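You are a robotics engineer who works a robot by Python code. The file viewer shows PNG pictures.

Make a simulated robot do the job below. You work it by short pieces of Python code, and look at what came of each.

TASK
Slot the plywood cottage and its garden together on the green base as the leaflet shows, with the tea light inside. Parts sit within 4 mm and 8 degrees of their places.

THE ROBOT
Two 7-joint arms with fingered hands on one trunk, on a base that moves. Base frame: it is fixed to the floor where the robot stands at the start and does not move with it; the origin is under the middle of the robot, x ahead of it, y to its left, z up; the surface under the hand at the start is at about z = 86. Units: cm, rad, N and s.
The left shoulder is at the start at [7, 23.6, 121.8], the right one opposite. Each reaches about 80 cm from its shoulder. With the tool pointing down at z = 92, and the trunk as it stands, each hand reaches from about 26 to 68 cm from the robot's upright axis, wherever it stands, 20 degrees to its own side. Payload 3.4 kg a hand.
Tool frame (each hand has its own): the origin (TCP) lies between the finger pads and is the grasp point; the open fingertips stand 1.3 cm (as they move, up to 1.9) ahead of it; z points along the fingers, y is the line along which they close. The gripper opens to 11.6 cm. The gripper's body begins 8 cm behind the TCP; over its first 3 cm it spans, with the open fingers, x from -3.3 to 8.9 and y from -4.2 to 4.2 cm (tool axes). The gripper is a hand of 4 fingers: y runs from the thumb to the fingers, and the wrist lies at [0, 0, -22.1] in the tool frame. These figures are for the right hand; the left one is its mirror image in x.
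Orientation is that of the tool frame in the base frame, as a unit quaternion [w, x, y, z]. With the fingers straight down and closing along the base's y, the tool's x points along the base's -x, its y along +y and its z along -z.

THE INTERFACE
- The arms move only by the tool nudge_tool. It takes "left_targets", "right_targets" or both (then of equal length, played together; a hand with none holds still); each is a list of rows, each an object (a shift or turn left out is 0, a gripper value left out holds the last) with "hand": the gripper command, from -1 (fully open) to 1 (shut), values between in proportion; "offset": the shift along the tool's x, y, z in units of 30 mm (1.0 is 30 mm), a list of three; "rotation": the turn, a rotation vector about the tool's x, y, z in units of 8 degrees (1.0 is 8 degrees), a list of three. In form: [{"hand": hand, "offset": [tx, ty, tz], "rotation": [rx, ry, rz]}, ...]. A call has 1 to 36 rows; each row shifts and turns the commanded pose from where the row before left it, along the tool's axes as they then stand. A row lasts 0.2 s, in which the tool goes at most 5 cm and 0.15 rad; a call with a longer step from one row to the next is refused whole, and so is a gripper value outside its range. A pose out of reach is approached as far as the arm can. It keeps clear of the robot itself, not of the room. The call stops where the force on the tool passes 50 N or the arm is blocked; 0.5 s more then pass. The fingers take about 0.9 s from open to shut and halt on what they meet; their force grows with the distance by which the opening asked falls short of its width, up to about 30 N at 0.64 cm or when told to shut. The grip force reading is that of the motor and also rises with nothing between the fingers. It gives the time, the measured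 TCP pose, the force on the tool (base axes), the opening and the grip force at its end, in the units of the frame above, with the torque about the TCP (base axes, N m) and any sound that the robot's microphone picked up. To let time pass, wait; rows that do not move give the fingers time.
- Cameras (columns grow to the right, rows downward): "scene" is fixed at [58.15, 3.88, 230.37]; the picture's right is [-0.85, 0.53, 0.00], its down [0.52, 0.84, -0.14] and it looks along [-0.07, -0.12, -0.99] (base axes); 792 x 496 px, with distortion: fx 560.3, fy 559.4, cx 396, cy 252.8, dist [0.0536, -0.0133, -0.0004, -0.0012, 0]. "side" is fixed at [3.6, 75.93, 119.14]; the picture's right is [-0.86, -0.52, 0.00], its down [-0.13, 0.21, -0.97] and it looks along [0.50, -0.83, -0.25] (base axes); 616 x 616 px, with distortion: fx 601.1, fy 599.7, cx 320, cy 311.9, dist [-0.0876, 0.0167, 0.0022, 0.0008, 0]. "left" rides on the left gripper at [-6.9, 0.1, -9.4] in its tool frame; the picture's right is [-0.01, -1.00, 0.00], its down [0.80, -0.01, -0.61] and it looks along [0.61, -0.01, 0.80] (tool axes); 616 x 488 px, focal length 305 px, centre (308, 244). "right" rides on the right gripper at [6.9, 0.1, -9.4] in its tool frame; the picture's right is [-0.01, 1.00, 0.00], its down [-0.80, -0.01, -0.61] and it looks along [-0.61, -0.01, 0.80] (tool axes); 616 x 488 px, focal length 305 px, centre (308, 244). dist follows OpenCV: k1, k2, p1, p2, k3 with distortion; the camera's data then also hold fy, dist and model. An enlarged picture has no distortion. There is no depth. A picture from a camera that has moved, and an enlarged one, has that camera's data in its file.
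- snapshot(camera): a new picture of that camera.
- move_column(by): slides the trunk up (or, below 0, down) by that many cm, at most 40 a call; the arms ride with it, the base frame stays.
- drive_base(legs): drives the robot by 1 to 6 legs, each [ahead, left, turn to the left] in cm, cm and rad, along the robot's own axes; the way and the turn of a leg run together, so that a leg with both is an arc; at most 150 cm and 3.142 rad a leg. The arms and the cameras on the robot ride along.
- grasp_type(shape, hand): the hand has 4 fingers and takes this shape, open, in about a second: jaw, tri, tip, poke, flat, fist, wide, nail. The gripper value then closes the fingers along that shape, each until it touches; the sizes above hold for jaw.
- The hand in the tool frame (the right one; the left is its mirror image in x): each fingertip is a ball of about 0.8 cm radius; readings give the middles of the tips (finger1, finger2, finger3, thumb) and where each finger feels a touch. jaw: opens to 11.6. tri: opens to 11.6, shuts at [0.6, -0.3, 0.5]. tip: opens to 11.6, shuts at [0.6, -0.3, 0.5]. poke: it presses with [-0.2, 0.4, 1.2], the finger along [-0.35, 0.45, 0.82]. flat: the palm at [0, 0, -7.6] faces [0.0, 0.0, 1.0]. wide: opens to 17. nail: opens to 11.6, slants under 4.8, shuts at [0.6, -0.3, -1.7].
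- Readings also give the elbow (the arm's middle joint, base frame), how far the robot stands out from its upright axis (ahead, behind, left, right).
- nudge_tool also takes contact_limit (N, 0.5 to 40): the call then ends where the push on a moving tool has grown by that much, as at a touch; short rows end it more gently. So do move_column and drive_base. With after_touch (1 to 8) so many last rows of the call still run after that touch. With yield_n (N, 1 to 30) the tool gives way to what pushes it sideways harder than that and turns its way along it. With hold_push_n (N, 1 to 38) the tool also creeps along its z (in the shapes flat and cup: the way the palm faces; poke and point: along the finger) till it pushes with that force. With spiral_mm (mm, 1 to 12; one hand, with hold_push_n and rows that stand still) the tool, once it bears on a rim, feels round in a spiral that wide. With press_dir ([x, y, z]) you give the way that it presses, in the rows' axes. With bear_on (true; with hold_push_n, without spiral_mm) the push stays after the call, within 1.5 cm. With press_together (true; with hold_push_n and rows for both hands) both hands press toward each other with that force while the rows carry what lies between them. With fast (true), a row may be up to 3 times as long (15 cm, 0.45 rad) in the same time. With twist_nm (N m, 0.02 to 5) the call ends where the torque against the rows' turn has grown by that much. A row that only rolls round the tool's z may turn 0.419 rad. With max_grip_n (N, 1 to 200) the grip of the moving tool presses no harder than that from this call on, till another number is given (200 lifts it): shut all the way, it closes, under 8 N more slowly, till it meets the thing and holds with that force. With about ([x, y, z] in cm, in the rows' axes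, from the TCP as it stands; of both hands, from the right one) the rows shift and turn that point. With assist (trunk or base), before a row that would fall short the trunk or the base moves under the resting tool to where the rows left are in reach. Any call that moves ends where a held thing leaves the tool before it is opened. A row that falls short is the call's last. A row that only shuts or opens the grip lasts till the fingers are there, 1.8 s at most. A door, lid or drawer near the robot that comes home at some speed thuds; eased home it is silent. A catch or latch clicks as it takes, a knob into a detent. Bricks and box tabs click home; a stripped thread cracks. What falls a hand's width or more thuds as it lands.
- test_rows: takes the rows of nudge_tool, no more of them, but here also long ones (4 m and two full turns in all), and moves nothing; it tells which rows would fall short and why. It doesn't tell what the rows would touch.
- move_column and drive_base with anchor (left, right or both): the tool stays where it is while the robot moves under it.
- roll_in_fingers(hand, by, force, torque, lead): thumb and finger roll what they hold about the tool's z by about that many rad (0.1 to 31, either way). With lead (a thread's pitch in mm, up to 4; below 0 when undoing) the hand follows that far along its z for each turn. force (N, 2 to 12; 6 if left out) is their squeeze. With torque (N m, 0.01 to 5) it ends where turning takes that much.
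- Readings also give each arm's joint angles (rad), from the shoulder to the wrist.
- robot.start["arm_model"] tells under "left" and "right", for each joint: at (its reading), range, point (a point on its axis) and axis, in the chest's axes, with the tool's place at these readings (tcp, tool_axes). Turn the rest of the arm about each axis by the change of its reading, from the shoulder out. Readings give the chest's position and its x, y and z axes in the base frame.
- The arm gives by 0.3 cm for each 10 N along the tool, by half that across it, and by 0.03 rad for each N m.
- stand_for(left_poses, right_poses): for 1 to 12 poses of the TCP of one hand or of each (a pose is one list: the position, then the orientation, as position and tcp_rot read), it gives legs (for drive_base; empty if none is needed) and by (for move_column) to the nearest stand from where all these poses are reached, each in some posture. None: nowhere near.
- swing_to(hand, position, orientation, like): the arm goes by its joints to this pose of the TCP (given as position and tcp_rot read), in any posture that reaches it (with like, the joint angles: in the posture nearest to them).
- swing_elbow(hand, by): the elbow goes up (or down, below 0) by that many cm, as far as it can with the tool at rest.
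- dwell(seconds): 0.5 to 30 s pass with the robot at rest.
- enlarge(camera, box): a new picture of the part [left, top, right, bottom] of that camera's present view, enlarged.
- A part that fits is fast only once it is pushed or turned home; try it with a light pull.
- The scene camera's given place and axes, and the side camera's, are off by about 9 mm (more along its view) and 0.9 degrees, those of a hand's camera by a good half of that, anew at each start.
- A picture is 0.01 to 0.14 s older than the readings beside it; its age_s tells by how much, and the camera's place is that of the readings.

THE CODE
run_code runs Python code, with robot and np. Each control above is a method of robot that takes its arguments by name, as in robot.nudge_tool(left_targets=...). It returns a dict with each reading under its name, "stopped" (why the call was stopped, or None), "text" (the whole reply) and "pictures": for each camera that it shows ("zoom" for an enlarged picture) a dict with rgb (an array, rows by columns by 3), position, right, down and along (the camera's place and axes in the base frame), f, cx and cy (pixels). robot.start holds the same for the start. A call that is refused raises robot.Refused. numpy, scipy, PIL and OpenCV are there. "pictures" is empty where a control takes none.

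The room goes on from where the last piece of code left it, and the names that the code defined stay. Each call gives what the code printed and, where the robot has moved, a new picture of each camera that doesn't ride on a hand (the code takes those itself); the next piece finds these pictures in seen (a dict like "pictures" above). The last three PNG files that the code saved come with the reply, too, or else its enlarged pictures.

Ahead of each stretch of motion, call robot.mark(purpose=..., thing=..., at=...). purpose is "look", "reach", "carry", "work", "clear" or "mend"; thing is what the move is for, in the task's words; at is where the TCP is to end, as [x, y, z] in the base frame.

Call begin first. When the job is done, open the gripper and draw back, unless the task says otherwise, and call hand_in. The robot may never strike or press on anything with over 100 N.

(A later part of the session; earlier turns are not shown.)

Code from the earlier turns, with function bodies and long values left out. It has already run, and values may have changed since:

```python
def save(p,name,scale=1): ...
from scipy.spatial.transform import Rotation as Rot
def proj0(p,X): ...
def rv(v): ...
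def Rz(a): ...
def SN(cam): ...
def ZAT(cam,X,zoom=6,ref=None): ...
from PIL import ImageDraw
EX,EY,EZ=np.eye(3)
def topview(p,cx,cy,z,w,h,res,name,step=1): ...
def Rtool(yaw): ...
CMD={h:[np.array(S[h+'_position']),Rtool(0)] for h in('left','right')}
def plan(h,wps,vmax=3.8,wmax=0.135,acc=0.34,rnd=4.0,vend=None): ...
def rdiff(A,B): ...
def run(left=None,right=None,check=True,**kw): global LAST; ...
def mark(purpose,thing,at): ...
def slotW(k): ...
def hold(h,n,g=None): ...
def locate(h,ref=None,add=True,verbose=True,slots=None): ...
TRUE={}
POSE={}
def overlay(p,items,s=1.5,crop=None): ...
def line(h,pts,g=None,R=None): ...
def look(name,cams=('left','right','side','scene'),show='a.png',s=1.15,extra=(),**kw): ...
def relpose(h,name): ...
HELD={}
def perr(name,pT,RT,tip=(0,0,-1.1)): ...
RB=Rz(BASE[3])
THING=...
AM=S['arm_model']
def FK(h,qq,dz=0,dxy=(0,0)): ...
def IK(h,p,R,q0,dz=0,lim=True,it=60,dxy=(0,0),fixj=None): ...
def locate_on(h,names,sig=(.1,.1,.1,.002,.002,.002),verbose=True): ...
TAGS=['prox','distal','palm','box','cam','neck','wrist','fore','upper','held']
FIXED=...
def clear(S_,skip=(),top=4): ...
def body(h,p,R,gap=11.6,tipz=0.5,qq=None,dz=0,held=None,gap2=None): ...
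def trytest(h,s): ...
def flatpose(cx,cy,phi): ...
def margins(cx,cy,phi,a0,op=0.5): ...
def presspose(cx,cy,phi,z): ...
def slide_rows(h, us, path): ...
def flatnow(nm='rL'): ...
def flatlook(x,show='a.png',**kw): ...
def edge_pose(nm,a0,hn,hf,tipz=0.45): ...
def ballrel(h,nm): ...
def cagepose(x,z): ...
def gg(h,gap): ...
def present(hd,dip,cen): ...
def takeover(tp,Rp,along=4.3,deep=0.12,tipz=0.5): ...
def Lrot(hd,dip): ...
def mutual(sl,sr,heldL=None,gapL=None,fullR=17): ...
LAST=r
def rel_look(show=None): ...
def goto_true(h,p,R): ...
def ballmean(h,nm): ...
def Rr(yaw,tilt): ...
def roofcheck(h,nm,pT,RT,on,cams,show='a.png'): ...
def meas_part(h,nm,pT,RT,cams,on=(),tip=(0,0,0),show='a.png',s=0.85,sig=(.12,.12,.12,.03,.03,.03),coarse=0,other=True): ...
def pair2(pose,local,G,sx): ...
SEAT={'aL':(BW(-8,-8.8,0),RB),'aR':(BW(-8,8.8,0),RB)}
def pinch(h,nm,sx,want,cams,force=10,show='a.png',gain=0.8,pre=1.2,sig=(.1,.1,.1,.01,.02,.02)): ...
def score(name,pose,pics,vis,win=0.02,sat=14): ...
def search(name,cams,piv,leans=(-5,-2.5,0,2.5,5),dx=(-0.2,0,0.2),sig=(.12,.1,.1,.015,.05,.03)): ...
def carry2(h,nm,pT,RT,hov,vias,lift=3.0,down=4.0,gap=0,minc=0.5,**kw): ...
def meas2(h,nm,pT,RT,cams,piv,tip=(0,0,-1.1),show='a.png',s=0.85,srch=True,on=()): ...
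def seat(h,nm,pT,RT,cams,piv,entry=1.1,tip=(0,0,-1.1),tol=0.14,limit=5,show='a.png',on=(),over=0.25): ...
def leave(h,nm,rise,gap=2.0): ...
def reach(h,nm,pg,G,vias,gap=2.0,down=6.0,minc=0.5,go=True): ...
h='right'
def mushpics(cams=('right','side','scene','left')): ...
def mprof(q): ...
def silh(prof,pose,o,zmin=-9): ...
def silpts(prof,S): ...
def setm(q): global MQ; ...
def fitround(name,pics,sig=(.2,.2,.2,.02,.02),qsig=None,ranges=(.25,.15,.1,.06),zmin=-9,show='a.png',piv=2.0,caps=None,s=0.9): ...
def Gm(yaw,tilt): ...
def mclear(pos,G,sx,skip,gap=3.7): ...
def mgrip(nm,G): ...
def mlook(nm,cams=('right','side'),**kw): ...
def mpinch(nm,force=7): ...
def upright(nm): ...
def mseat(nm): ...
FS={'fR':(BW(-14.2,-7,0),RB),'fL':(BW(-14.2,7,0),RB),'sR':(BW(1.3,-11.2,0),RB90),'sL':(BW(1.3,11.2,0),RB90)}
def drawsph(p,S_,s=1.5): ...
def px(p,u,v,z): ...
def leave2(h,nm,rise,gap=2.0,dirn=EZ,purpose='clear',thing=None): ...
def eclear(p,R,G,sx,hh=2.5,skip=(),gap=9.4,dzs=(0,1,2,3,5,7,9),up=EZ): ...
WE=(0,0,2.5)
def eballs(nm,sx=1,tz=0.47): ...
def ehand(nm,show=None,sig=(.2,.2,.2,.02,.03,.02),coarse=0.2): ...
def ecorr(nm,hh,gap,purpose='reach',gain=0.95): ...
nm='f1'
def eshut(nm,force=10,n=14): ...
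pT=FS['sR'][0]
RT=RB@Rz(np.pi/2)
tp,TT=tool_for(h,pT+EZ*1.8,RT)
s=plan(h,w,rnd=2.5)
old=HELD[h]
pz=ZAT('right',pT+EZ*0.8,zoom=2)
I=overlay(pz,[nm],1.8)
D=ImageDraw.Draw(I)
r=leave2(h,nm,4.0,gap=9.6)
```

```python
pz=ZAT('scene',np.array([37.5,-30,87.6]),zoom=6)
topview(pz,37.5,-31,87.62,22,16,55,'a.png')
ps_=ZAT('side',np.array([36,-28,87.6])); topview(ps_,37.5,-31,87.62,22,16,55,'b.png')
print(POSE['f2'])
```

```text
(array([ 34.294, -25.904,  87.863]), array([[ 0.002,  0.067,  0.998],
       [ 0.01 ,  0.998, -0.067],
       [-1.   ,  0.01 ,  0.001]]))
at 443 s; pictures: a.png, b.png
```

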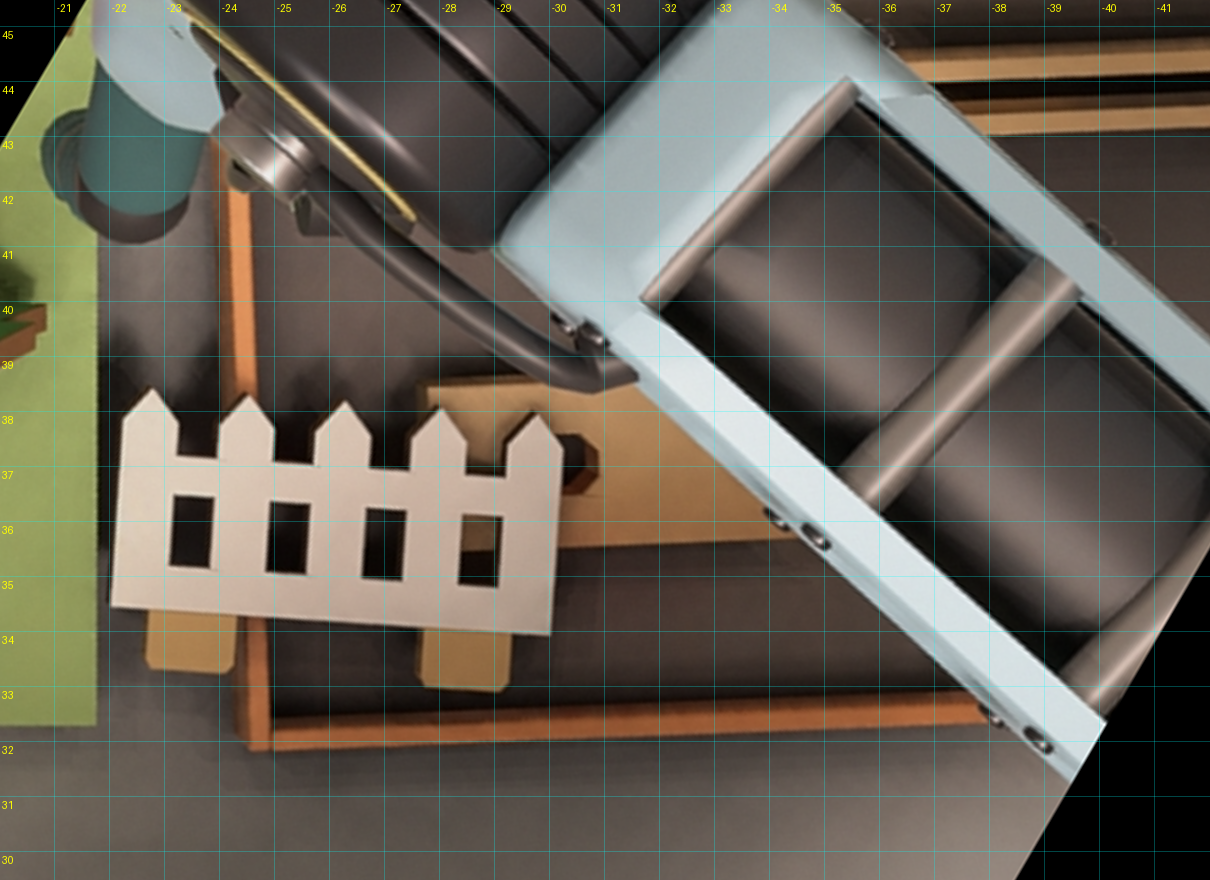

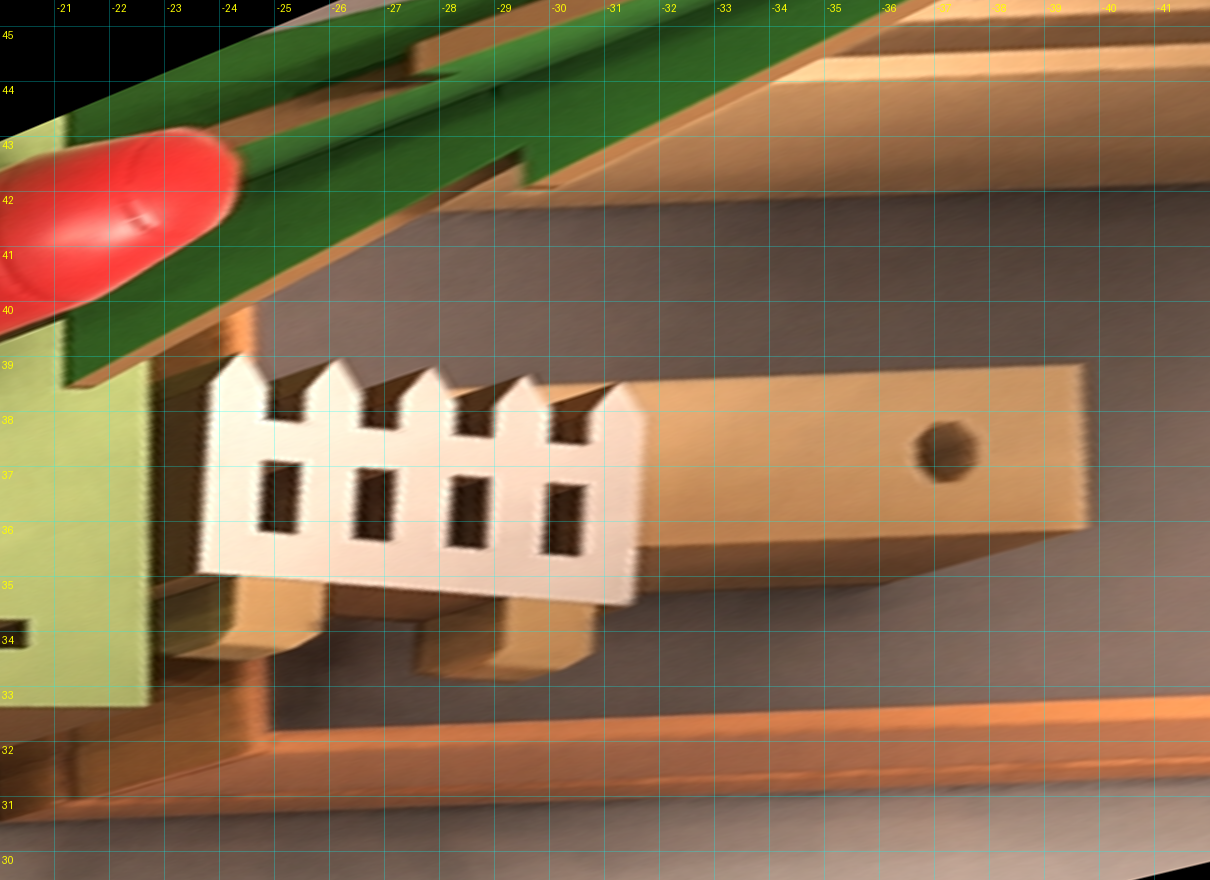

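```python
Rt_=Rz(np.radians(2.25))
FIXED['rimRs']=(np.array([46.0,-24.2,86.79]),Rt_,np.array([14.2,0.21,0.79]))
FIXED['rimRf']=(np.array([32.72,-40.7,86.79]),Rt_,np.array([0.24,16.0,0.79]))
FIXED['mush']=(np.array([37.18,-33.75,87.1]),Rt_,np.array([1.5,6.0,0.58]))
FIXED['trayR']=(np.array([46.7,-40.1,86.26]),Rt_,np.array([14.2,16.0,0.3]))
nm='f2'; p,R=POSE[nm]
def Gacross(R,lean=25):   # closing along the fence's height, leaning to its -y end, camera low
    zt=R@np.array([np.cos(np.radians(lean)),np.sin(np.radians(lean)),0]); yt=-R[:,2]; return np.c_[np.cross(yt,zt),yt,zt]
def Gends(R,lean,sx):     # closing along its length, leaning to the pickets; R[:,0] points down
    zt=R[:,0]*np.cos(np.radians(lean))-R[:,2]*np.sin(np.radians(lean)); lo=R[:,0]*np.sin(np.radians(lean))+R[:,2]*np.cos(np.radians(lean)); xt=lo*sx; return np.c_[xt,np.cross(zt,xt),zt]
G1=Gacross(R); print(G1.round(2)); q1=p+R@np.array([-0.14,-0.68,2.08])-G1@np.array([1.9,0,0.45])
print('pick',q1,clear(body(h,q1,G1,4.3,0.45),top=6))
R3=np.c_[-EZ,Rt_[:,0],-Rt_[:,1]]; p3=np.array([35.2,-31.5,87.9]); print(np.linalg.det(R3))
G2=Gacross(R3); q2=p3+R3@np.array([-0.14,-0.8,1.8])-G2@np.array([1.9,0,0.45]); print('lay',q2,clear(body(h,q2,G2,5.2,0.45),skip=(nm,),top=4))
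pT,RT=FS['fR']
for lean,sx in((45,1),(50,1),(60,-1)):
    G3=Gends(R3,lean,sx); q3=p3+R3[:,2]*2.5-G3@np.array([sx*1.9,0,0.5]); print(lean,sx,'ends',q3.round(1),clear(body(h,q3,G3,9.5,0.5),skip=(nm,),top=3))
    RT2=min((RT,RT@Rz(np.pi)),key=lambda A:(A@R3.T@G3)[0,2]*-1); G4=RT2@R3.T@G3; q4=pT+EZ*2.5-G4@np.array([sx*1.9,0,0.5])
    print('   seat',q4.round(1),G4[:,2].round(2),clear(body(h,q4,G4,9.5,0.5),skip=(nm,),top=2),clear(body(h,q4,G4,7.6 if sx==1 else 0,0.5,gap2=0 if sx==1 else 7.6),skip=(nm,),top=2))
    seq=[(np.array([45,-28,99.]),Rtool(np.radians(185)),0),(q1+EZ*5,G1,0),(q1,G1,0),(q1+EZ*4,G1,0),(q2+EZ*4,G2,0),(q2,G2,0),(q2+EZ*5,G2,0),(q3+EZ*5,G3,0),(q3,G3,0),(q3+EZ*7,G3,0),(q4+EZ*7,G4,0),(q4,G4,0)]
    print(trytest(h,seq)[:900])
print([ (j['range']) for j in robot.start['arm_model']['right']['joints']] if 'joints' in robot.start['arm_model']['right'] else robot.start['arm_model']['right'])
```

```text
[[-0.06 -1.    0.03]
 [-0.9   0.07  0.43]
 [-0.43 -0.   -0.9 ]]
pick [ 36.424 -25.207  89.225] [(0.05, 'f2', 'distal'), (0.24, 'rimRf', 'distal'), (0.35, 'mush', 'distal'), (0.62, 'trayR', 'distal'), (0.85, 'rimRs', 'distal'), (1.18, 'table', 'distal')]
1.0
lay [ 36.002 -33.27   89.251] [(0.42, 'mush', 'distal'), (0.66, 'trayR', 'distal'), (0.99, 'rimRf', 'distal'), (1.22, 'table', 'distal')]
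45 1 ends [ 35.3 -33.   89.6] [(0.52, 'trayR', 'distal'), (1.08, 'table', 'distal'), (1.09, 'railR2', 'distal')]
   seat [ 32.  -16.2  89.4] [ 0.71 -0.   -0.71] [(0.57, 'base', 'distal'), (0.92, 'table', 'distal')] [(0.57, 'base', 'distal'), (0.92, 'table', 'distal')]
right hand would fall short: row 11, 12 (row 11: joint 4 at its end (1 is at the shoulder); short by 7.3 cm and 0.873 rad; another posture of the arm reaches the last pose; with assist the robot looks for a place from which the rows are in reach)
right fingertips at the last pose, as now bent (base frame): [[33.7, -21.8, 90.4], [31.0, -21.8, 87.6], [31.1, -10.6, 87.7], [33.7, -10.5, 90.4]]
50 1 ends [ 35.3 -33.2  89.7] [(0.52, 'trayR', 'distal'), (1.08, 'railR2', 'distal'), (1.08, 'table', 'distal')]
   seat [ 31.9 -16.2  89.6] [ 0.64 -0.   -0.77] [(0.79, 'base', 'distal'), (1.17, 'table', 'distal')] [(0.79, 'base', 'distal'), (1.17, 'table', 'distal')]
right hand would fall short: row 11, 12 (row 11: joint 4 at its end (1 is at the shoulder); short by 6.5 cm and 0.768 rad; another posture of the arm reaches the last pose; with assist the robot looks for a place from which the rows are in reach)
right fingertips at the last pose, as now bent (base frame): [[33.7, -21.8, 90.4], [30.8, -21.8, 87.9], [30.9, -10.6, 87.9], [33.7, -10.5, 90.5]]
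60 -1 ends [ 35.3 -33.5  89.8] [(0.52, 'trayR', 'distal'), (1.05, 'railR2', 'distal'), (1.08, 'table', 'distal')]
   seat [ 31.8 -16.2  89.9] [ 0.5  -0.   -0.87] [(1.26, 'base', 'distal'), (1.71, 'table', 'distal')] [(1.26, 'base', 'distal'), (1.71, 'table', 'distal')]
right hand would fall short: row 11, 12 (row 11: joint 4, 7 at its end (1 is at the shoulder); short by 4.5 cm and 0.524 rad; another posture of the arm reaches the last pose; with assist the robot looks for a place from which the rows are in reach)
right fingertips at the last pose, as now bent (base frame): [[30.4, -10.6, 88.6], [33.8, -10.6, 90.4], [33.7, -21.8, 90.3], [30.4, -21.9, 88.5]]
{'at': [-0.0569, 2.02022, 0.28082, 2.25776, -1.09118, 1.44443, 2.30453], 'range': [[-1.15192, 2.96706], [-0.40143, 2.56563], [-2.56563, 2.56563], [0.03491, 2.51327], [-2.86234, 2.86234], [-2.00713, 2.00713], [-3.00197, 3.00197]], 'point': [[6.69, -16.78, 0.05], [6.69, -23.47, 0.05], [6.88, -30.86, 3.62], [10.12, -47.75, 12.51], [19.1, -43.07, 12.63], [34.32, -29.37, 10.08], [34.34, -29.37, 4.58]], 'axis': [[0.0, -1.0, 0.0011], [-0.9985, 0.0001, 0.0543], [0.0236, -0.9002, 0.4348], [-0.2298, 0.4184, 0.8787], [0.7373, 0.6642, -0.1234], [-0.6696, 0.7427, -0.0036], [0.0043, -0.0009, -1.0]], 'slides': [False, False, False, False, False, False, False], 'tcp': [34.41, -29.39, -12.06], 'tool_axes': [[-1.0, 0.0, -0.0043], [0.0, 1.0, -0.0009], [0.0043, -0.0009, -1.0]]}
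at 443 s; pictures: scene, side
```

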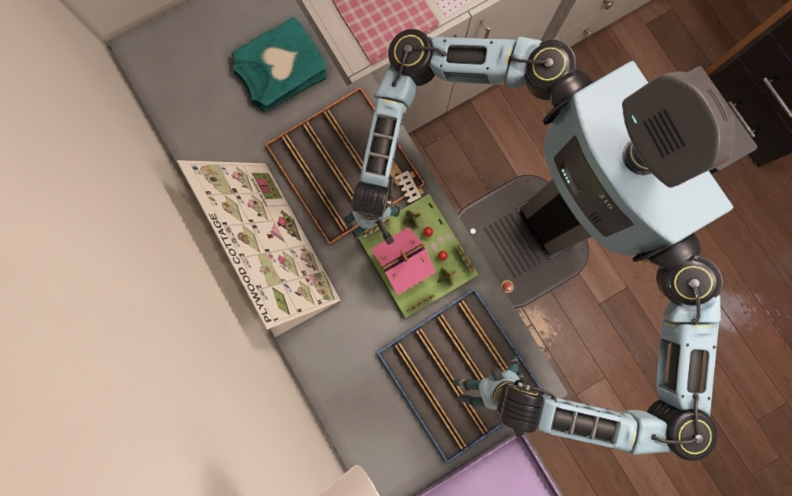

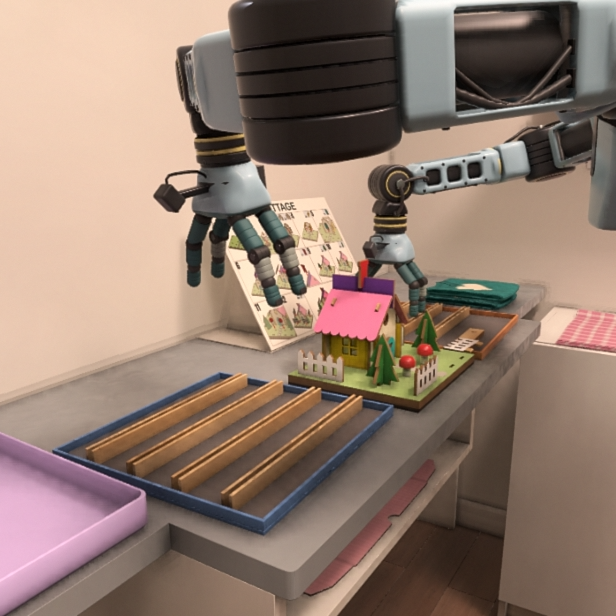

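```python
print(LAST['right_joint angles'], LAST['trunk travel left (down, up)'])
lean,sx=50,1
G3=Gends(R3,lean,sx); q3=p3+R3[:,2]*2.5-G3@np.array([sx*1.9,0,0.5]); RT2=min((RT,RT@Rz(np.pi)),key=lambda A:(A@R3.T@G3)[0,2]*-1); G4=RT2@R3.T@G3; q4=pT+EZ*2.5-G4@np.array([sx*1.9,0,0.5])
for dz in(0,5,8,12,15):
    dn=-EZ*dz   # the same as raising the trunk by dz
    seq=[(np.array([45,-28,99.])+dn,Rtool(np.radians(185)),0),(q1+EZ*5+dn,G1,0),(q1+dn,G1,0),(q1+EZ*4+dn,G1,0),(q2+EZ*4+dn,G2,0),(q2+dn,G2,0),(q2+EZ*5+dn,G2,0),(q3+EZ*5+dn,G3,0),(q3+dn,G3,0),(q3+EZ*5+dn,G3,0),(q4+EZ*4+dn,G4,0),(q4+dn,G4,0)]
    print(dz,trytest(h,seq).split('\n')[0][:400])
```

```text
[1.227, 0.833, -1.487, 1.648, -1.831, 1.429, -2.318] [-79.6, 14.4]
0 right hand would fall short: row 11, 12 (row 11: joint 4 at its end (1 is at the shoulder); short by 5.1 cm and 0.593 rad; another posture of the arm reaches the last pose; with assist the robot looks for a place from which the rows are in reach)
5 right hand would fall short: row 11, 12 (row 11: joint 5 at its end (1 is at the shoulder); short by 3.7 cm and 0.454 rad; another posture of the arm reaches the last pose; with assist the robot looks for a place from which the rows are in reach)
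8 right hand would fall short: row 11, 12 (row 11: joint 5 at its end (1 is at the shoulder); short by 4.2 cm and 0.489 rad; another posture of the arm reaches the last pose; with assist the robot looks for a place from which the rows are in reach)
12 right hand would fall short: row 11, 12 (row 11: joint 5 at its end (1 is at the shoulder); short by 4.8 cm and 0.559 rad; another posture of the arm reaches the last pose; with assist the robot looks for a place from which the rows are in reach)
15 right hand would fall short: row 11, 12 (row 11: joint 5 at its end (1 is at the shoulder); short by 5.0 cm and 0.593 rad; another posture of the arm reaches the last pose; with assist the robot looks for a place from which the rows are in reach)
at 443 s; pictures: scene, side
```

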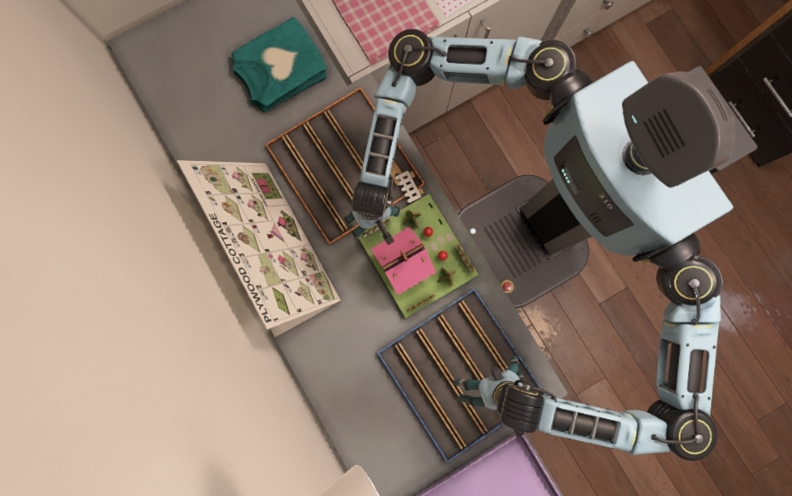

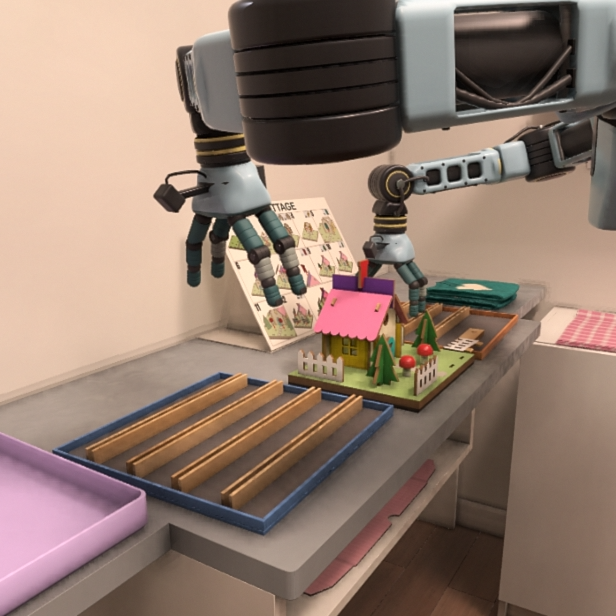

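```python
lo,hi=np.array(AM[h]['range']).T
def family(pp,G,dz,dxy=(0,0),n=60):
    rng=np.random.default_rng(0); out=[]
    for k in range(n):
        q0=rng.uniform(lo,hi); q0[5]=abs(q0[5]); q0[2]=-abs(q0[2]); qq,e=IK(h,pp,G,q0,dz,dxy=dxy)
        if e<2e-3: P=FK(h,qq,dz,dxy)[2]; out.append((round(float(np.minimum(qq-lo,hi-qq).min()),2),qq.round(2).tolist(),P[3].round(0).tolist()))
    return sorted(out,key=lambda o:-o[2][2])
for o in family(q4,G4,7)[::2]: print(o)
```

```text
(0.09, [1.09, 0.9, -2.2, 2.42, -0.13, -1.47, -2.75], [23.0, -44.0, 119.0])
(0.0, [0.06, 0.99, -1.2, 2.42, -0.32, -1.35, 3.0], [9.0, -45.0, 112.0])
(0.0, [0.07, 0.99, -1.2, 2.42, -0.32, -1.35, 3.0], [9.0, -45.0, 112.0])
(0.07, [-0.11, 0.94, -1.03, 2.42, 2.79, 1.32, -0.24], [7.0, -44.0, 111.0])
(0.08, [-0.16, 0.92, -0.98, 2.42, 2.78, 1.31, -0.27], [6.0, -44.0, 110.0])
(0.09, [-0.69, 0.42, -0.46, 2.42, 2.7, 1.07, -0.85], [-7.0, -34.0, 108.0])
(0.09, [-0.64, 0.51, -0.51, 2.42, 2.71, 1.11, -0.76], [-6.0, -36.0, 108.0])
at 443 s; pictures: none, as the robot has not moved
```

```python
def best(pp,G,dz,dxy,n=14):
    rng=np.random.default_rng(1); out=[]
    for k in range(n):
        q0=np.array([1.0,1.0,-1.5,2.0,-2.2,1.0,0])+rng.normal(0,1,7)*np.array([.6,.3,.5,.2,.3,.2,1.8]); qq,e=IK(h,pp,G,np.clip(q0,lo,hi),dz,dxy=dxy,it=40)
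        if e<2e-3 and qq[5]>0 and qq[4]<0.5: P=FK(h,qq,dz,dxy)[2]; out.append((round(float(np.minimum(qq-lo,hi-qq).min()),2),qq.round(2).tolist(),P[3].round(0).tolist()))
    return max(out) if out else None
def ends_poses(lean,sx):
    G3=Gends(R3,lean,sx); q3=p3+R3[:,2]*2.5-G3@np.array([sx*1.9,0,0.5]); RT2=min((RT,RT@Rz(np.pi)),key=lambda A:(A@R3.T@G3)[0,2]*-1); G4=RT2@R3.T@G3; return q3,G3,pT+EZ*2.5-G4@np.array([sx*1.9,0,0.5]),G4,RT2
for lean,sx in((50,1),(60,-1),(68,-1)):
    q3,G3,q4,G4,RT2=ends_poses(lean,sx); print(lean,sx,clear(body(h,q3,G3,9.5,0.5),skip=(nm,),top=4))
    for dz,dxy in((0,(0,0)),(7,(0,0)),(7,(-8,0)),(7,(-15,0)),(0,(-15,0))):
        print('  ',dz,dxy,best(q4,G4,dz,dxy))
```

```text
50 1 [(0.52, 'trayR', 'distal'), (1.08, 'railR2', 'distal'), (1.08, 'table', 'distal'), (1.35, 'mush', 'distal')]
   0 (0, 0) None
   7 (0, 0) None
   7 (-8, 0) None
   7 (-15, 0) (0.0, [1.5, 0.71, -2.29, 2.06, -2.86, 1.08, 0.41], [14.0, -40.0, 125.0])
   0 (-15, 0) (0.17, [1.64, 0.82, -2.21, 2.23, -2.7, 1.15, 0.26], [12.0, -42.0, 122.0])
60 -1 [(0.52, 'trayR', 'distal'), (1.05, 'railR2', 'distal'), (1.08, 'table', 'distal'), (1.35, 'mush', 'distal')]
   0 (0, 0) None
   7 (0, 0) (0.0, [1.63, 0.62, -2.57, 2.45, -2.86, 1.28, -2.43], [30.0, -38.0, 128.0])
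   7 (-8, 0) (0.15, [1.49, 0.8, -2.26, 2.25, -2.72, 1.15, -2.83], [19.0, -42.0, 125.0])
   7 (-15, 0) (0.17, [1.7, 0.62, -2.4, 2.02, -2.53, 0.91, -2.81], [16.0, -38.0, 130.0])
   0 (-15, 0) (0.25, [0.71, 0.86, -1.1, 2.17, -2.61, 1.45, 2.73], [6.0, -43.0, 108.0])
68 -1 [(0.52, 'trayR', 'distal'), (1.0, 'railR2', 'distal'), (1.08, 'table', 'distal'), (1.35, 'mush', 'distal')]
   0 (0, 0) None
   7 (0, 0) (0.08, [1.63, 0.74, -2.45, 2.43, -2.65, 1.18, -2.66], [29.0, -41.0, 128.0])
   7 (-8, 0) (0.2, [0.55, 0.9, -1.18, 2.21, -2.67, 1.41, 2.79], [10.0, -43.0, 113.0])
   7 (-15, 0) (0.31, [0.69, 0.79, -1.17, 1.96, -2.55, 1.35, 2.67], [6.0, -41.0, 113.0])
   0 (-15, 0) (0.39, [0.69, 0.79, -0.98, 2.09, -2.47, 1.56, 2.61], [7.0, -41.0, 107.0])
at 443 s; pictures: none, as the robot has not moved
```

```python
for lean in(68,74,80):
    q3,G3,q4,G4,RT2=ends_poses(lean,-1); print(lean,clear(body(h,q3,G3,9.5,0.5),skip=(nm,),top=6))
    S_=body(h,q3,G3,9.5,0.5); print('   lowest',[(TAGS[int(k)],round(float((S_[S_[:,4]==k,2]-S_[S_[:,4]==k,3]).min()),1)) for k in range(7)])
    for mid in('short',):
        seq=[(np.array([45,-28,99.]),Rtool(np.radians(185)),0),(q1+EZ*5,G1,0),(q1,G1,0),(q1+EZ*4,G1,0),(q2+EZ*4,G2,0),(q2,G2,0),(q2+EZ*5,G2,0),(q3+EZ*5,G3,0),(q3,G3,0),(q3+EZ*6,G3,0),(q4+EZ*5,G4,0),(q4,G4,0)]
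        print('   turn angles',[round(float(np.degrees(Rot.from_matrix(b[1]@a[1].T).magnitude()))) for a,b in zip(seq,seq[1:])])
        print('  ',trytest(h,seq).split('\n')[0][:400])
    print('   pick',best(q3,G3,7,(0,0)),'seat',best(q4,G4,7,(0,0)))
```

```text
68 [(0.52, 'trayR', 'distal'), (1.0, 'railR2', 'distal'), (1.08, 'table', 'distal'), (1.35, 'mush', 'distal'), (1.59, 'rimRf', 'box'), (7.22, 'railR1', 'prox')]
   lowest [('prox', 88.5), ('distal', 87.1), ('palm', 90.1), ('box', 88.9), ('cam', 97.9), ('neck', 91.7), ('wrist', 92.5)]
   turn angles [101, 0, 0, 84, 0, 0, 122, 0, 0, 119, 0]
   right hand would fall short: row 11 (row 11: joint 4, 7 at its end (1 is at the shoulder); short by 1.7 cm and 0.192 rad; another posture of the arm reaches the last pose; with assist the robot looks for a place from which the rows are in reach)
   pick (0.6, [0.9, 1.2, -1.78, 1.11, -0.2, 1.41, 2.28], [16.0, -48.0, 121.0]) seat (0.08, [1.63, 0.74, -2.45, 2.43, -2.65, 1.18, -2.66], [29.0, -41.0, 128.0])
74 [(0.52, 'trayR', 'distal'), (0.75, 'rimRf', 'box'), (0.78, 'railR2', 'prox'), (1.08, 'mush', 'prox'), (1.08, 'table', 'distal'), (7.16, 'railR1', 'prox')]
   lowest [('prox', 88.0), ('distal', 87.1), ('palm', 89.1), ('box', 87.8), ('cam', 96.8), ('neck', 90.3), ('wrist', 90.4)]
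   turn angles [101, 0, 0, 84, 0, 0, 125, 0, 0, 119, 0]
   every row is in reach
   pick (0.45, [0.84, 1.11, -1.77, 0.94, -0.11, 1.55, 2.22], [18.0, -47.0, 119.0]) seat (0.11, [1.67, 0.76, -2.41, 2.4, -2.46, 1.1, -2.79], [28.0, -41.0, 129.0])
80 [(0.08, 'trayR', 'box'), (0.47, 'rimRf', 'prox'), (0.59, 'mush', 'prox'), (0.64, 'railR2', 'prox'), (0.64, 'table', 'box'), (7.13, 'railR1', 'prox')]
   lowest [('prox', 87.5), ('distal', 87.1), ('palm', 88.2), ('box', 86.6), ('cam', 95.7), ('neck', 88.9), ('wrist', 88.1)]
   turn angles [101, 0, 0, 84, 0, 0, 129, 0, 0, 119, 0]
   every row is in reach
   pick (0.29, [0.78, 1.0, -1.76, 0.74, -0.03, 1.72, 2.19], [19.0, -45.0, 116.0]) seat (0.16, [0.44, 0.94, -1.11, 2.36, -2.52, 1.56, 2.81], [16.0, -44.0, 113.0])
at 443 s; pictures: scene, side
```

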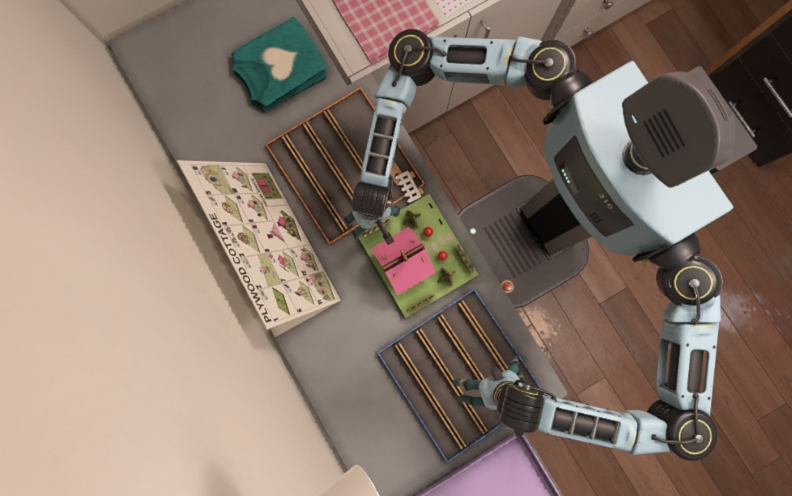

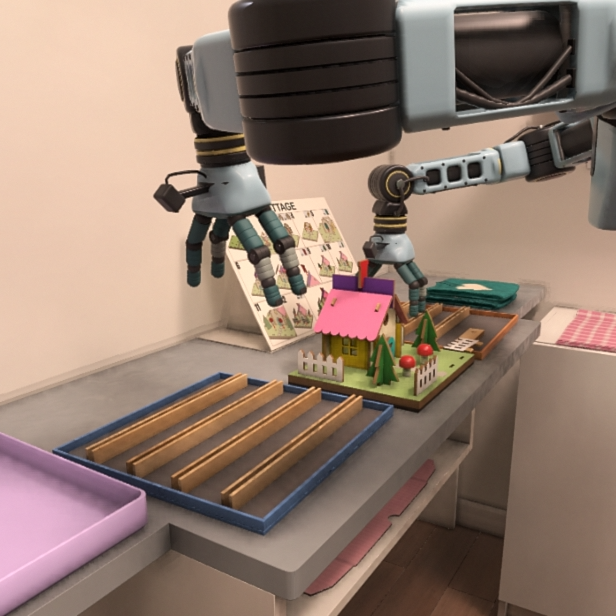

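```python
THING['f2']='fallen fence'
p,R=POSE[nm]; G1=Gacross(R); WA=np.array([-0.15,-0.68,2.08]); q1=p+R@WA-G1@np.array([1.9,0,0.45]); qh=q1+EZ*1.5+np.array([0.1,0.12,0.15])
w=[(np.array([47,-26.5,97.5]),Rtool(np.radians(215)),None),(np.array([40.5,-28.5,97]),Rtool(np.radians(135))@rv(np.radians([0,-10,0])),gg(h,5.5)),(qh+EZ*2.5,G1,gg(h,4.3)),(qh+EZ*0.25,G1,None),(qh,G1,gg(h,4.3))]
s=plan(h,w,rnd=2.5); t_=trytest(h,s); print(t_[:200])
cl=sorted((clear(body(h,p_,R_,(1-g)/2*17,0.45),skip=())[0],i) for i,(p_,R_,g) in enumerate(s)); print(len(s),cl[:8])
if 'every row' in t_ and cl[0][0][0]>0.6:
    mark('mend',THING[nm],qh); r=run(**{h:s})
    locate(h,add=False); look(nm,cams=('right',),sig=(.15,.15,.15,.01,.01,.01),coarse=0.3,show='a.png',s=1.5); ballrel(h,nm); save(SN('right'),'b.png',1.5)
```

```text
every row is in reach
right fingertips at the last pose, as now bent (base frame): [[30.9, -26.3, 89.5], [31.2, -22.8, 91.1], [42.3, -23.6, 91.1], [42.2, -27.1, 89.5]]
29 [((0.91, 'f2', 'distal'), 28), ((1.26, 'f2', 'distal'), 27), ((1.8, 'chim', 'cam'), 0), ((2.2, 'chim', 'cam'), 1), ((2.35, 'f2', 'distal'), 26), ((2.78, 'f1', 'distal'), 2), ((2.96, 'f1', 'distal'), 3), ((3.16, 'f1', 'distal'), 4)]
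right t=448.9 pos [ 36.65 -25.04  90.75] meas-cmd [ 0.126  0.047 -0.135] rot [ 0.3   0.48 -0.2 ] F [0.7, 0.3, 0.4] T [-0.04, -0.02, -0.01] gap 4.38 gf 0.0
   > right joints allow a turn about the tool's z of: [2.443, -3.491]
right located with ['fRo', 'fRi'] cost 0.6 tcp [ 36.607 -25.015  90.863] vs est [-0.054  0.042  0.058] vs cmd [ 0.083  0.072 -0.021] [ 0.29  0.58 -0.15]
f2 pos [ 34.302 -25.944  87.897] moved [-0.031 -0.041  0.011] [ 0.03  0.1  -0.05] sd [0.035 0.029 0.01 ] [0.22 0.39 0.31] | right 298/301 0.05mm
balls in panel frame [[-1.82, -0.48, -0.81], [-3.34, 3.04, -0.71], [-3.38, 3.01, 5.2], [-1.67, -0.46, 5.15]]
at 449 s; pictures: scene, side, a.png, b.png
```

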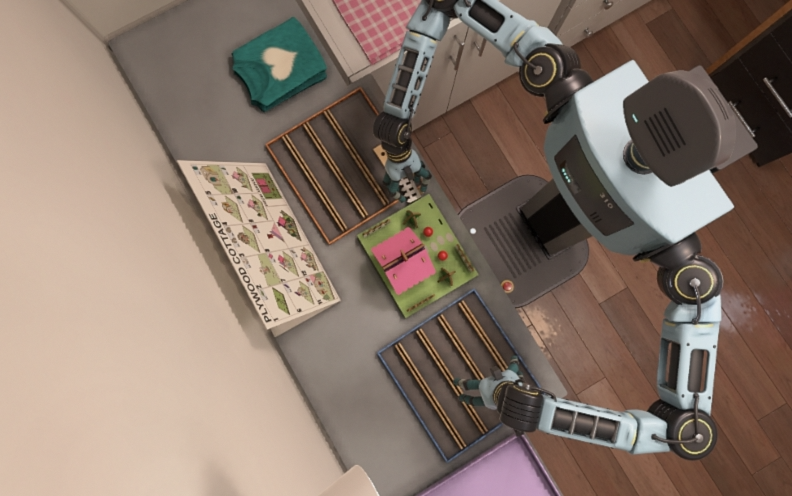

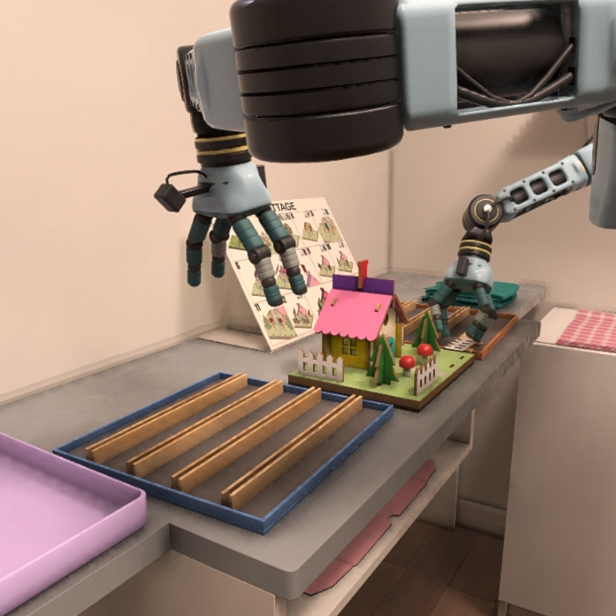

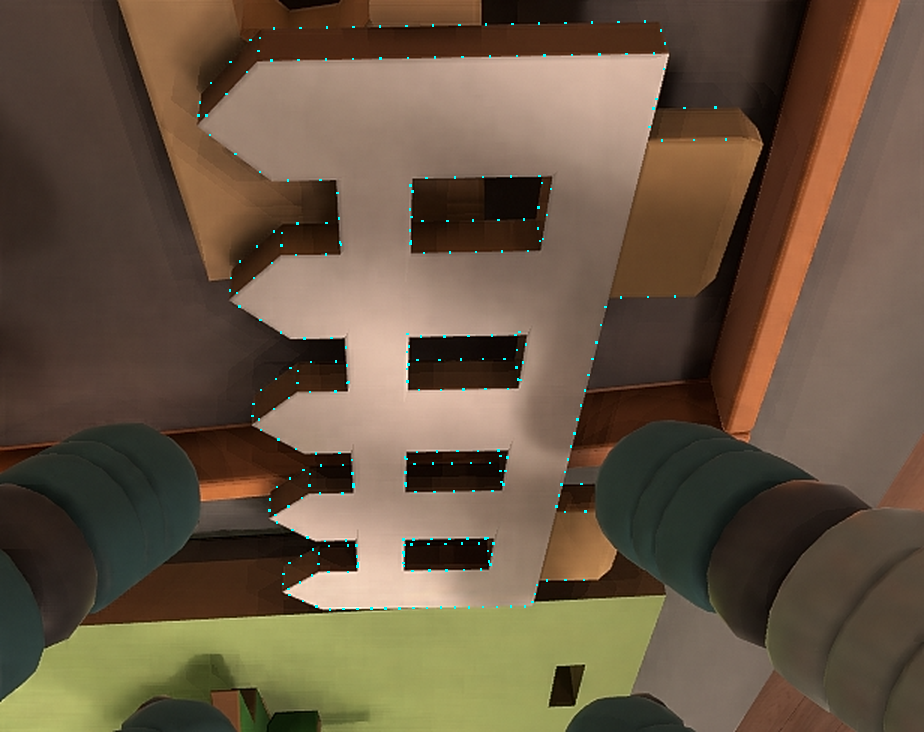

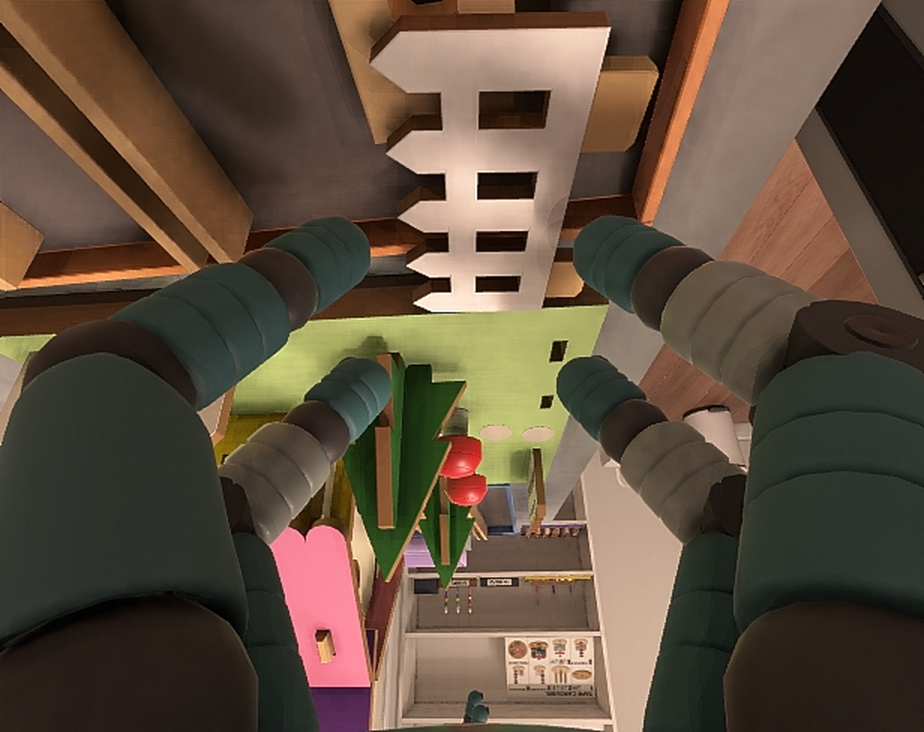

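```python
def aballs(nm,half):
    t,T=TRUE[h]; p,R=POSE[nm]; return np.array([R.T@(t+T@np.array([1.9,sy*half,0.47])-p) for sy in(1,-1)])
b=aballs(nm,2.98); print(b.round(2)); p,R=POSE[nm]; e=np.array([-0.15,-0.72,2.06])-b.mean(0); c,C=CMD[h]
lat=R@(e*[0,1,1]); dn=R@(e*[1,0,0]); s=line(h,[c+lat*0.7+dn*0.15,c+lat+dn*0.35]+[c+lat+dn*u for u in(0.52,0.68,0.82,0.93,1.0)])
mark('mend',THING[nm],s[-1][0]); r=run(**{h:s},contact_limit=2.5)
locate(h,add=False); look(nm,cams=('right',),sig=(.15,.15,.15,.01,.01,.01),coarse=0.3,show='a.png',s=1.5); ballrel(h,nm); print(aballs(nm,2.98).round(2)); save(ZAT('side',POSE[nm][0]+np.array([2,0,0])),'b.png',1.5)
```

```text
[[-1.75 -0.4  -0.76]
 [-1.7  -0.41  5.2 ]]
right t=450.6 pos [ 36.51 -25.44  89.23] meas-cmd [ 0.168 -0.066 -0.081] rot [ 0.3   0.48 -0.2 ] F [-0.5, 0.2, 0.1] T [0.02, 0.0, 0.01] gap 4.38 gf 0.1
   > right joints allow a turn about the tool's z of: [2.443, -3.491]
right located with [] cost 0.0 tcp [ 36.491 -25.372  89.251] vs est [0. 0. 0.] vs cmd [ 0.149  0.003 -0.06 ] [ 0.3   0.58 -0.11]
f2 pos [ 34.332 -25.968  87.85 ] moved [ 0.048 -0.022  0.032] [-0.01  0.04 -0.08] sd [0.032 0.035 0.01 ] [0.23 0.35 0.28] | right 292/295 0.05mm
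balls in panel frame [[-0.26, -0.84, -0.93], [-1.78, 2.68, -0.83], [-1.83, 2.66, 5.08], [-0.11, -0.81, 5.03]]
[[-0.18 -0.76 -0.88]
 [-0.14 -0.77  5.08]]
at 451 s; pictures: scene, side, a.png, b.png
```

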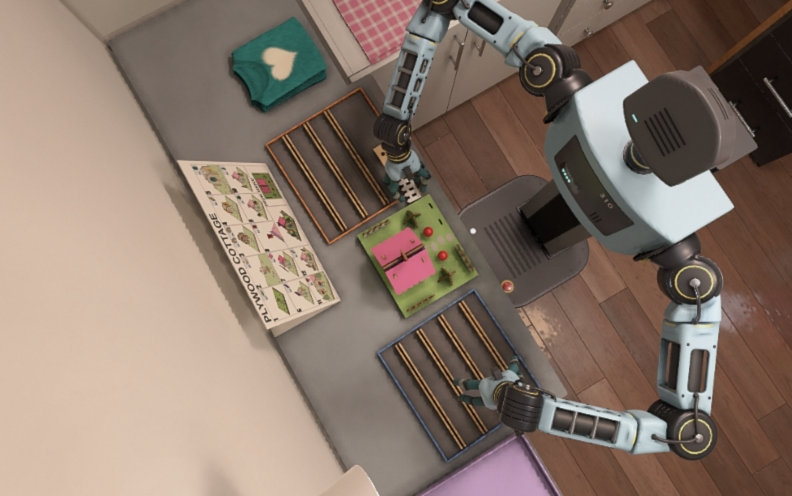

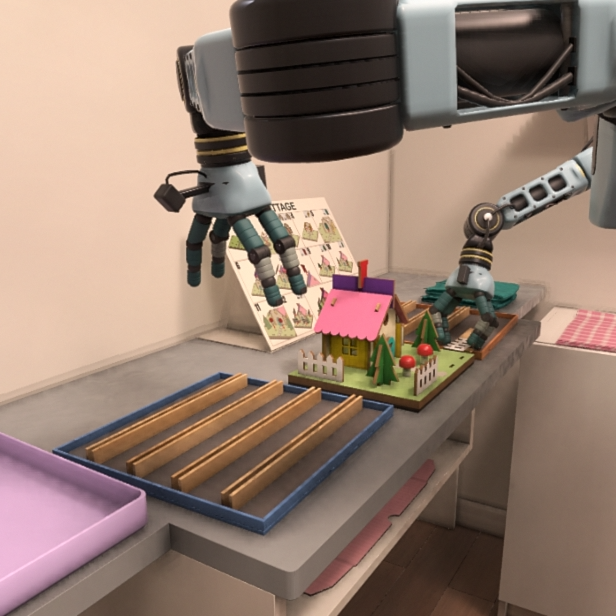

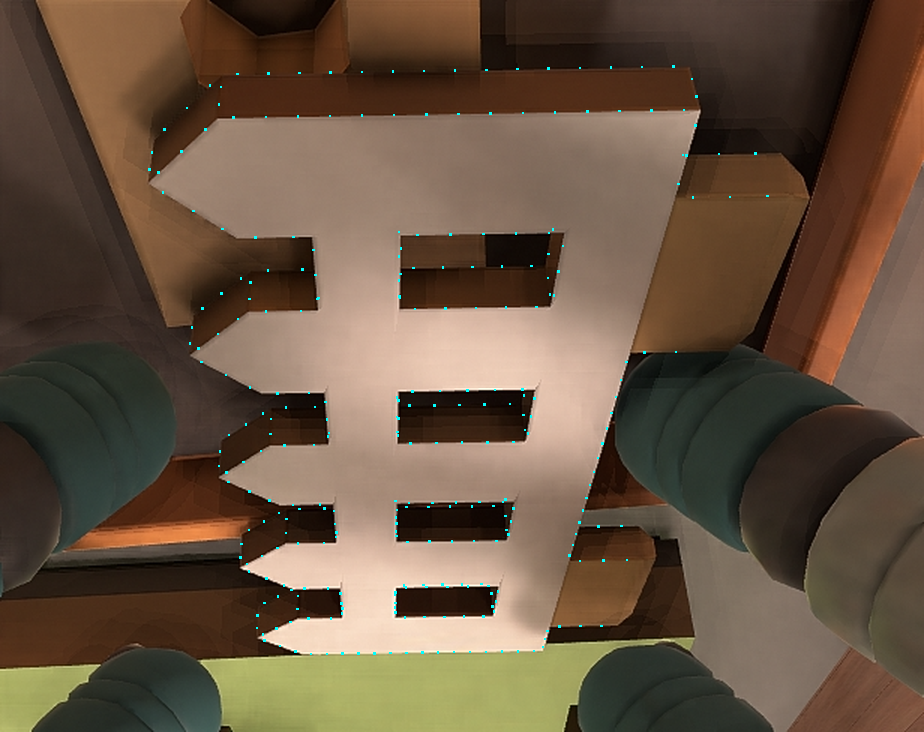

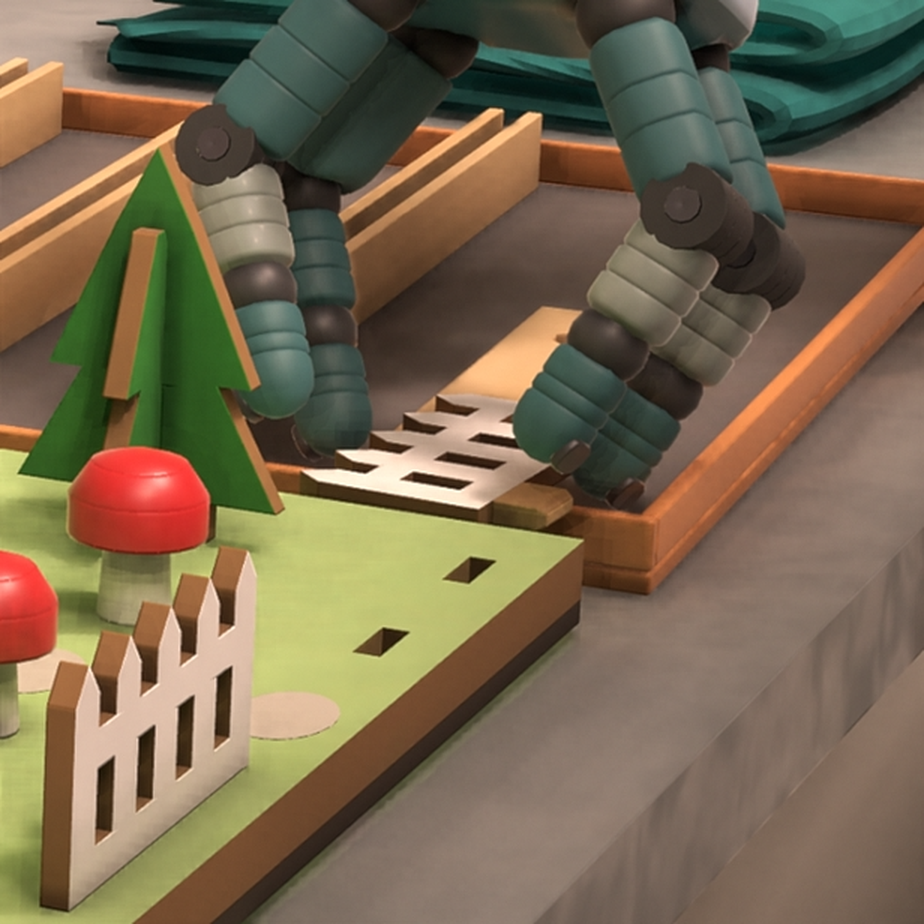

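```python
mark('mend',THING[nm],CMD[h][0]); r=run(**{h:hold(h,8,1.0)},max_grip_n=8)
for _ in range(3):
    if r[h+'_gripper_force']<6.8 or h+'_touch' not in r: r=run(**{h:hold(h,1,1.0)})
print(r[h+'_fingertips']); locate(h,add=False,verbose=False); look(nm,cams=('right',),sig=(.15,.15,.15,.03,.03,.03),coarse=0.4,show='a.png',s=1.5); ballrel(h,nm); HELD[h]=relpose(h,nm); print(POSE[nm][1].round(3)); save(ZAT('side',POSE[nm][0]+np.array([2,0,0])),'b.png',1.5)
```

```text
right t=453.1 pos [ 36.5  -25.45  89.21] meas-cmd [ 0.158 -0.076 -0.101] rot [ 0.3   0.48 -0.2 ] F [0.5, -0.5, -0.9] T [0.01, 0.01, -0.01] gap 2.53 gf 8.2
   > left_mean force: [0.11, 0.02, 0.19]
   > right_mean force: [0.05, 0.07, 0.07]
   > right_touch: [[1.77, 2.02, 0.48], -, -, [1.9, -1.77, 0.36]]
   > right joints allow a turn about the tool's z of: [2.443, -3.491]
[[1.9, 2.67, 0.39], [-1.92, 0.03, 0.12], [-1.78, -1.2, 0.28], [1.91, -2.26, 0.37]]
f2 pos [ 34.381 -25.989  87.88 ] moved [-0.049 -0.015  0.05 ] [-0.1  -0.74 -1.08] sd [0.034 0.038 0.009] [0.24 0.43 0.31] | right 263/263 0.05mm
balls in panel frame [[-0.2, -0.79, -0.63], [-2.09, 2.5, 2.06], [-1.86, 2.44, 3.29], [-0.11, -0.82, 4.3]]
[[ 0.011  0.066  0.998]
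 [-0.012  0.998 -0.066]
 [-1.    -0.011  0.012]]
at 453 s; pictures: scene, side, a.png, b.png
```

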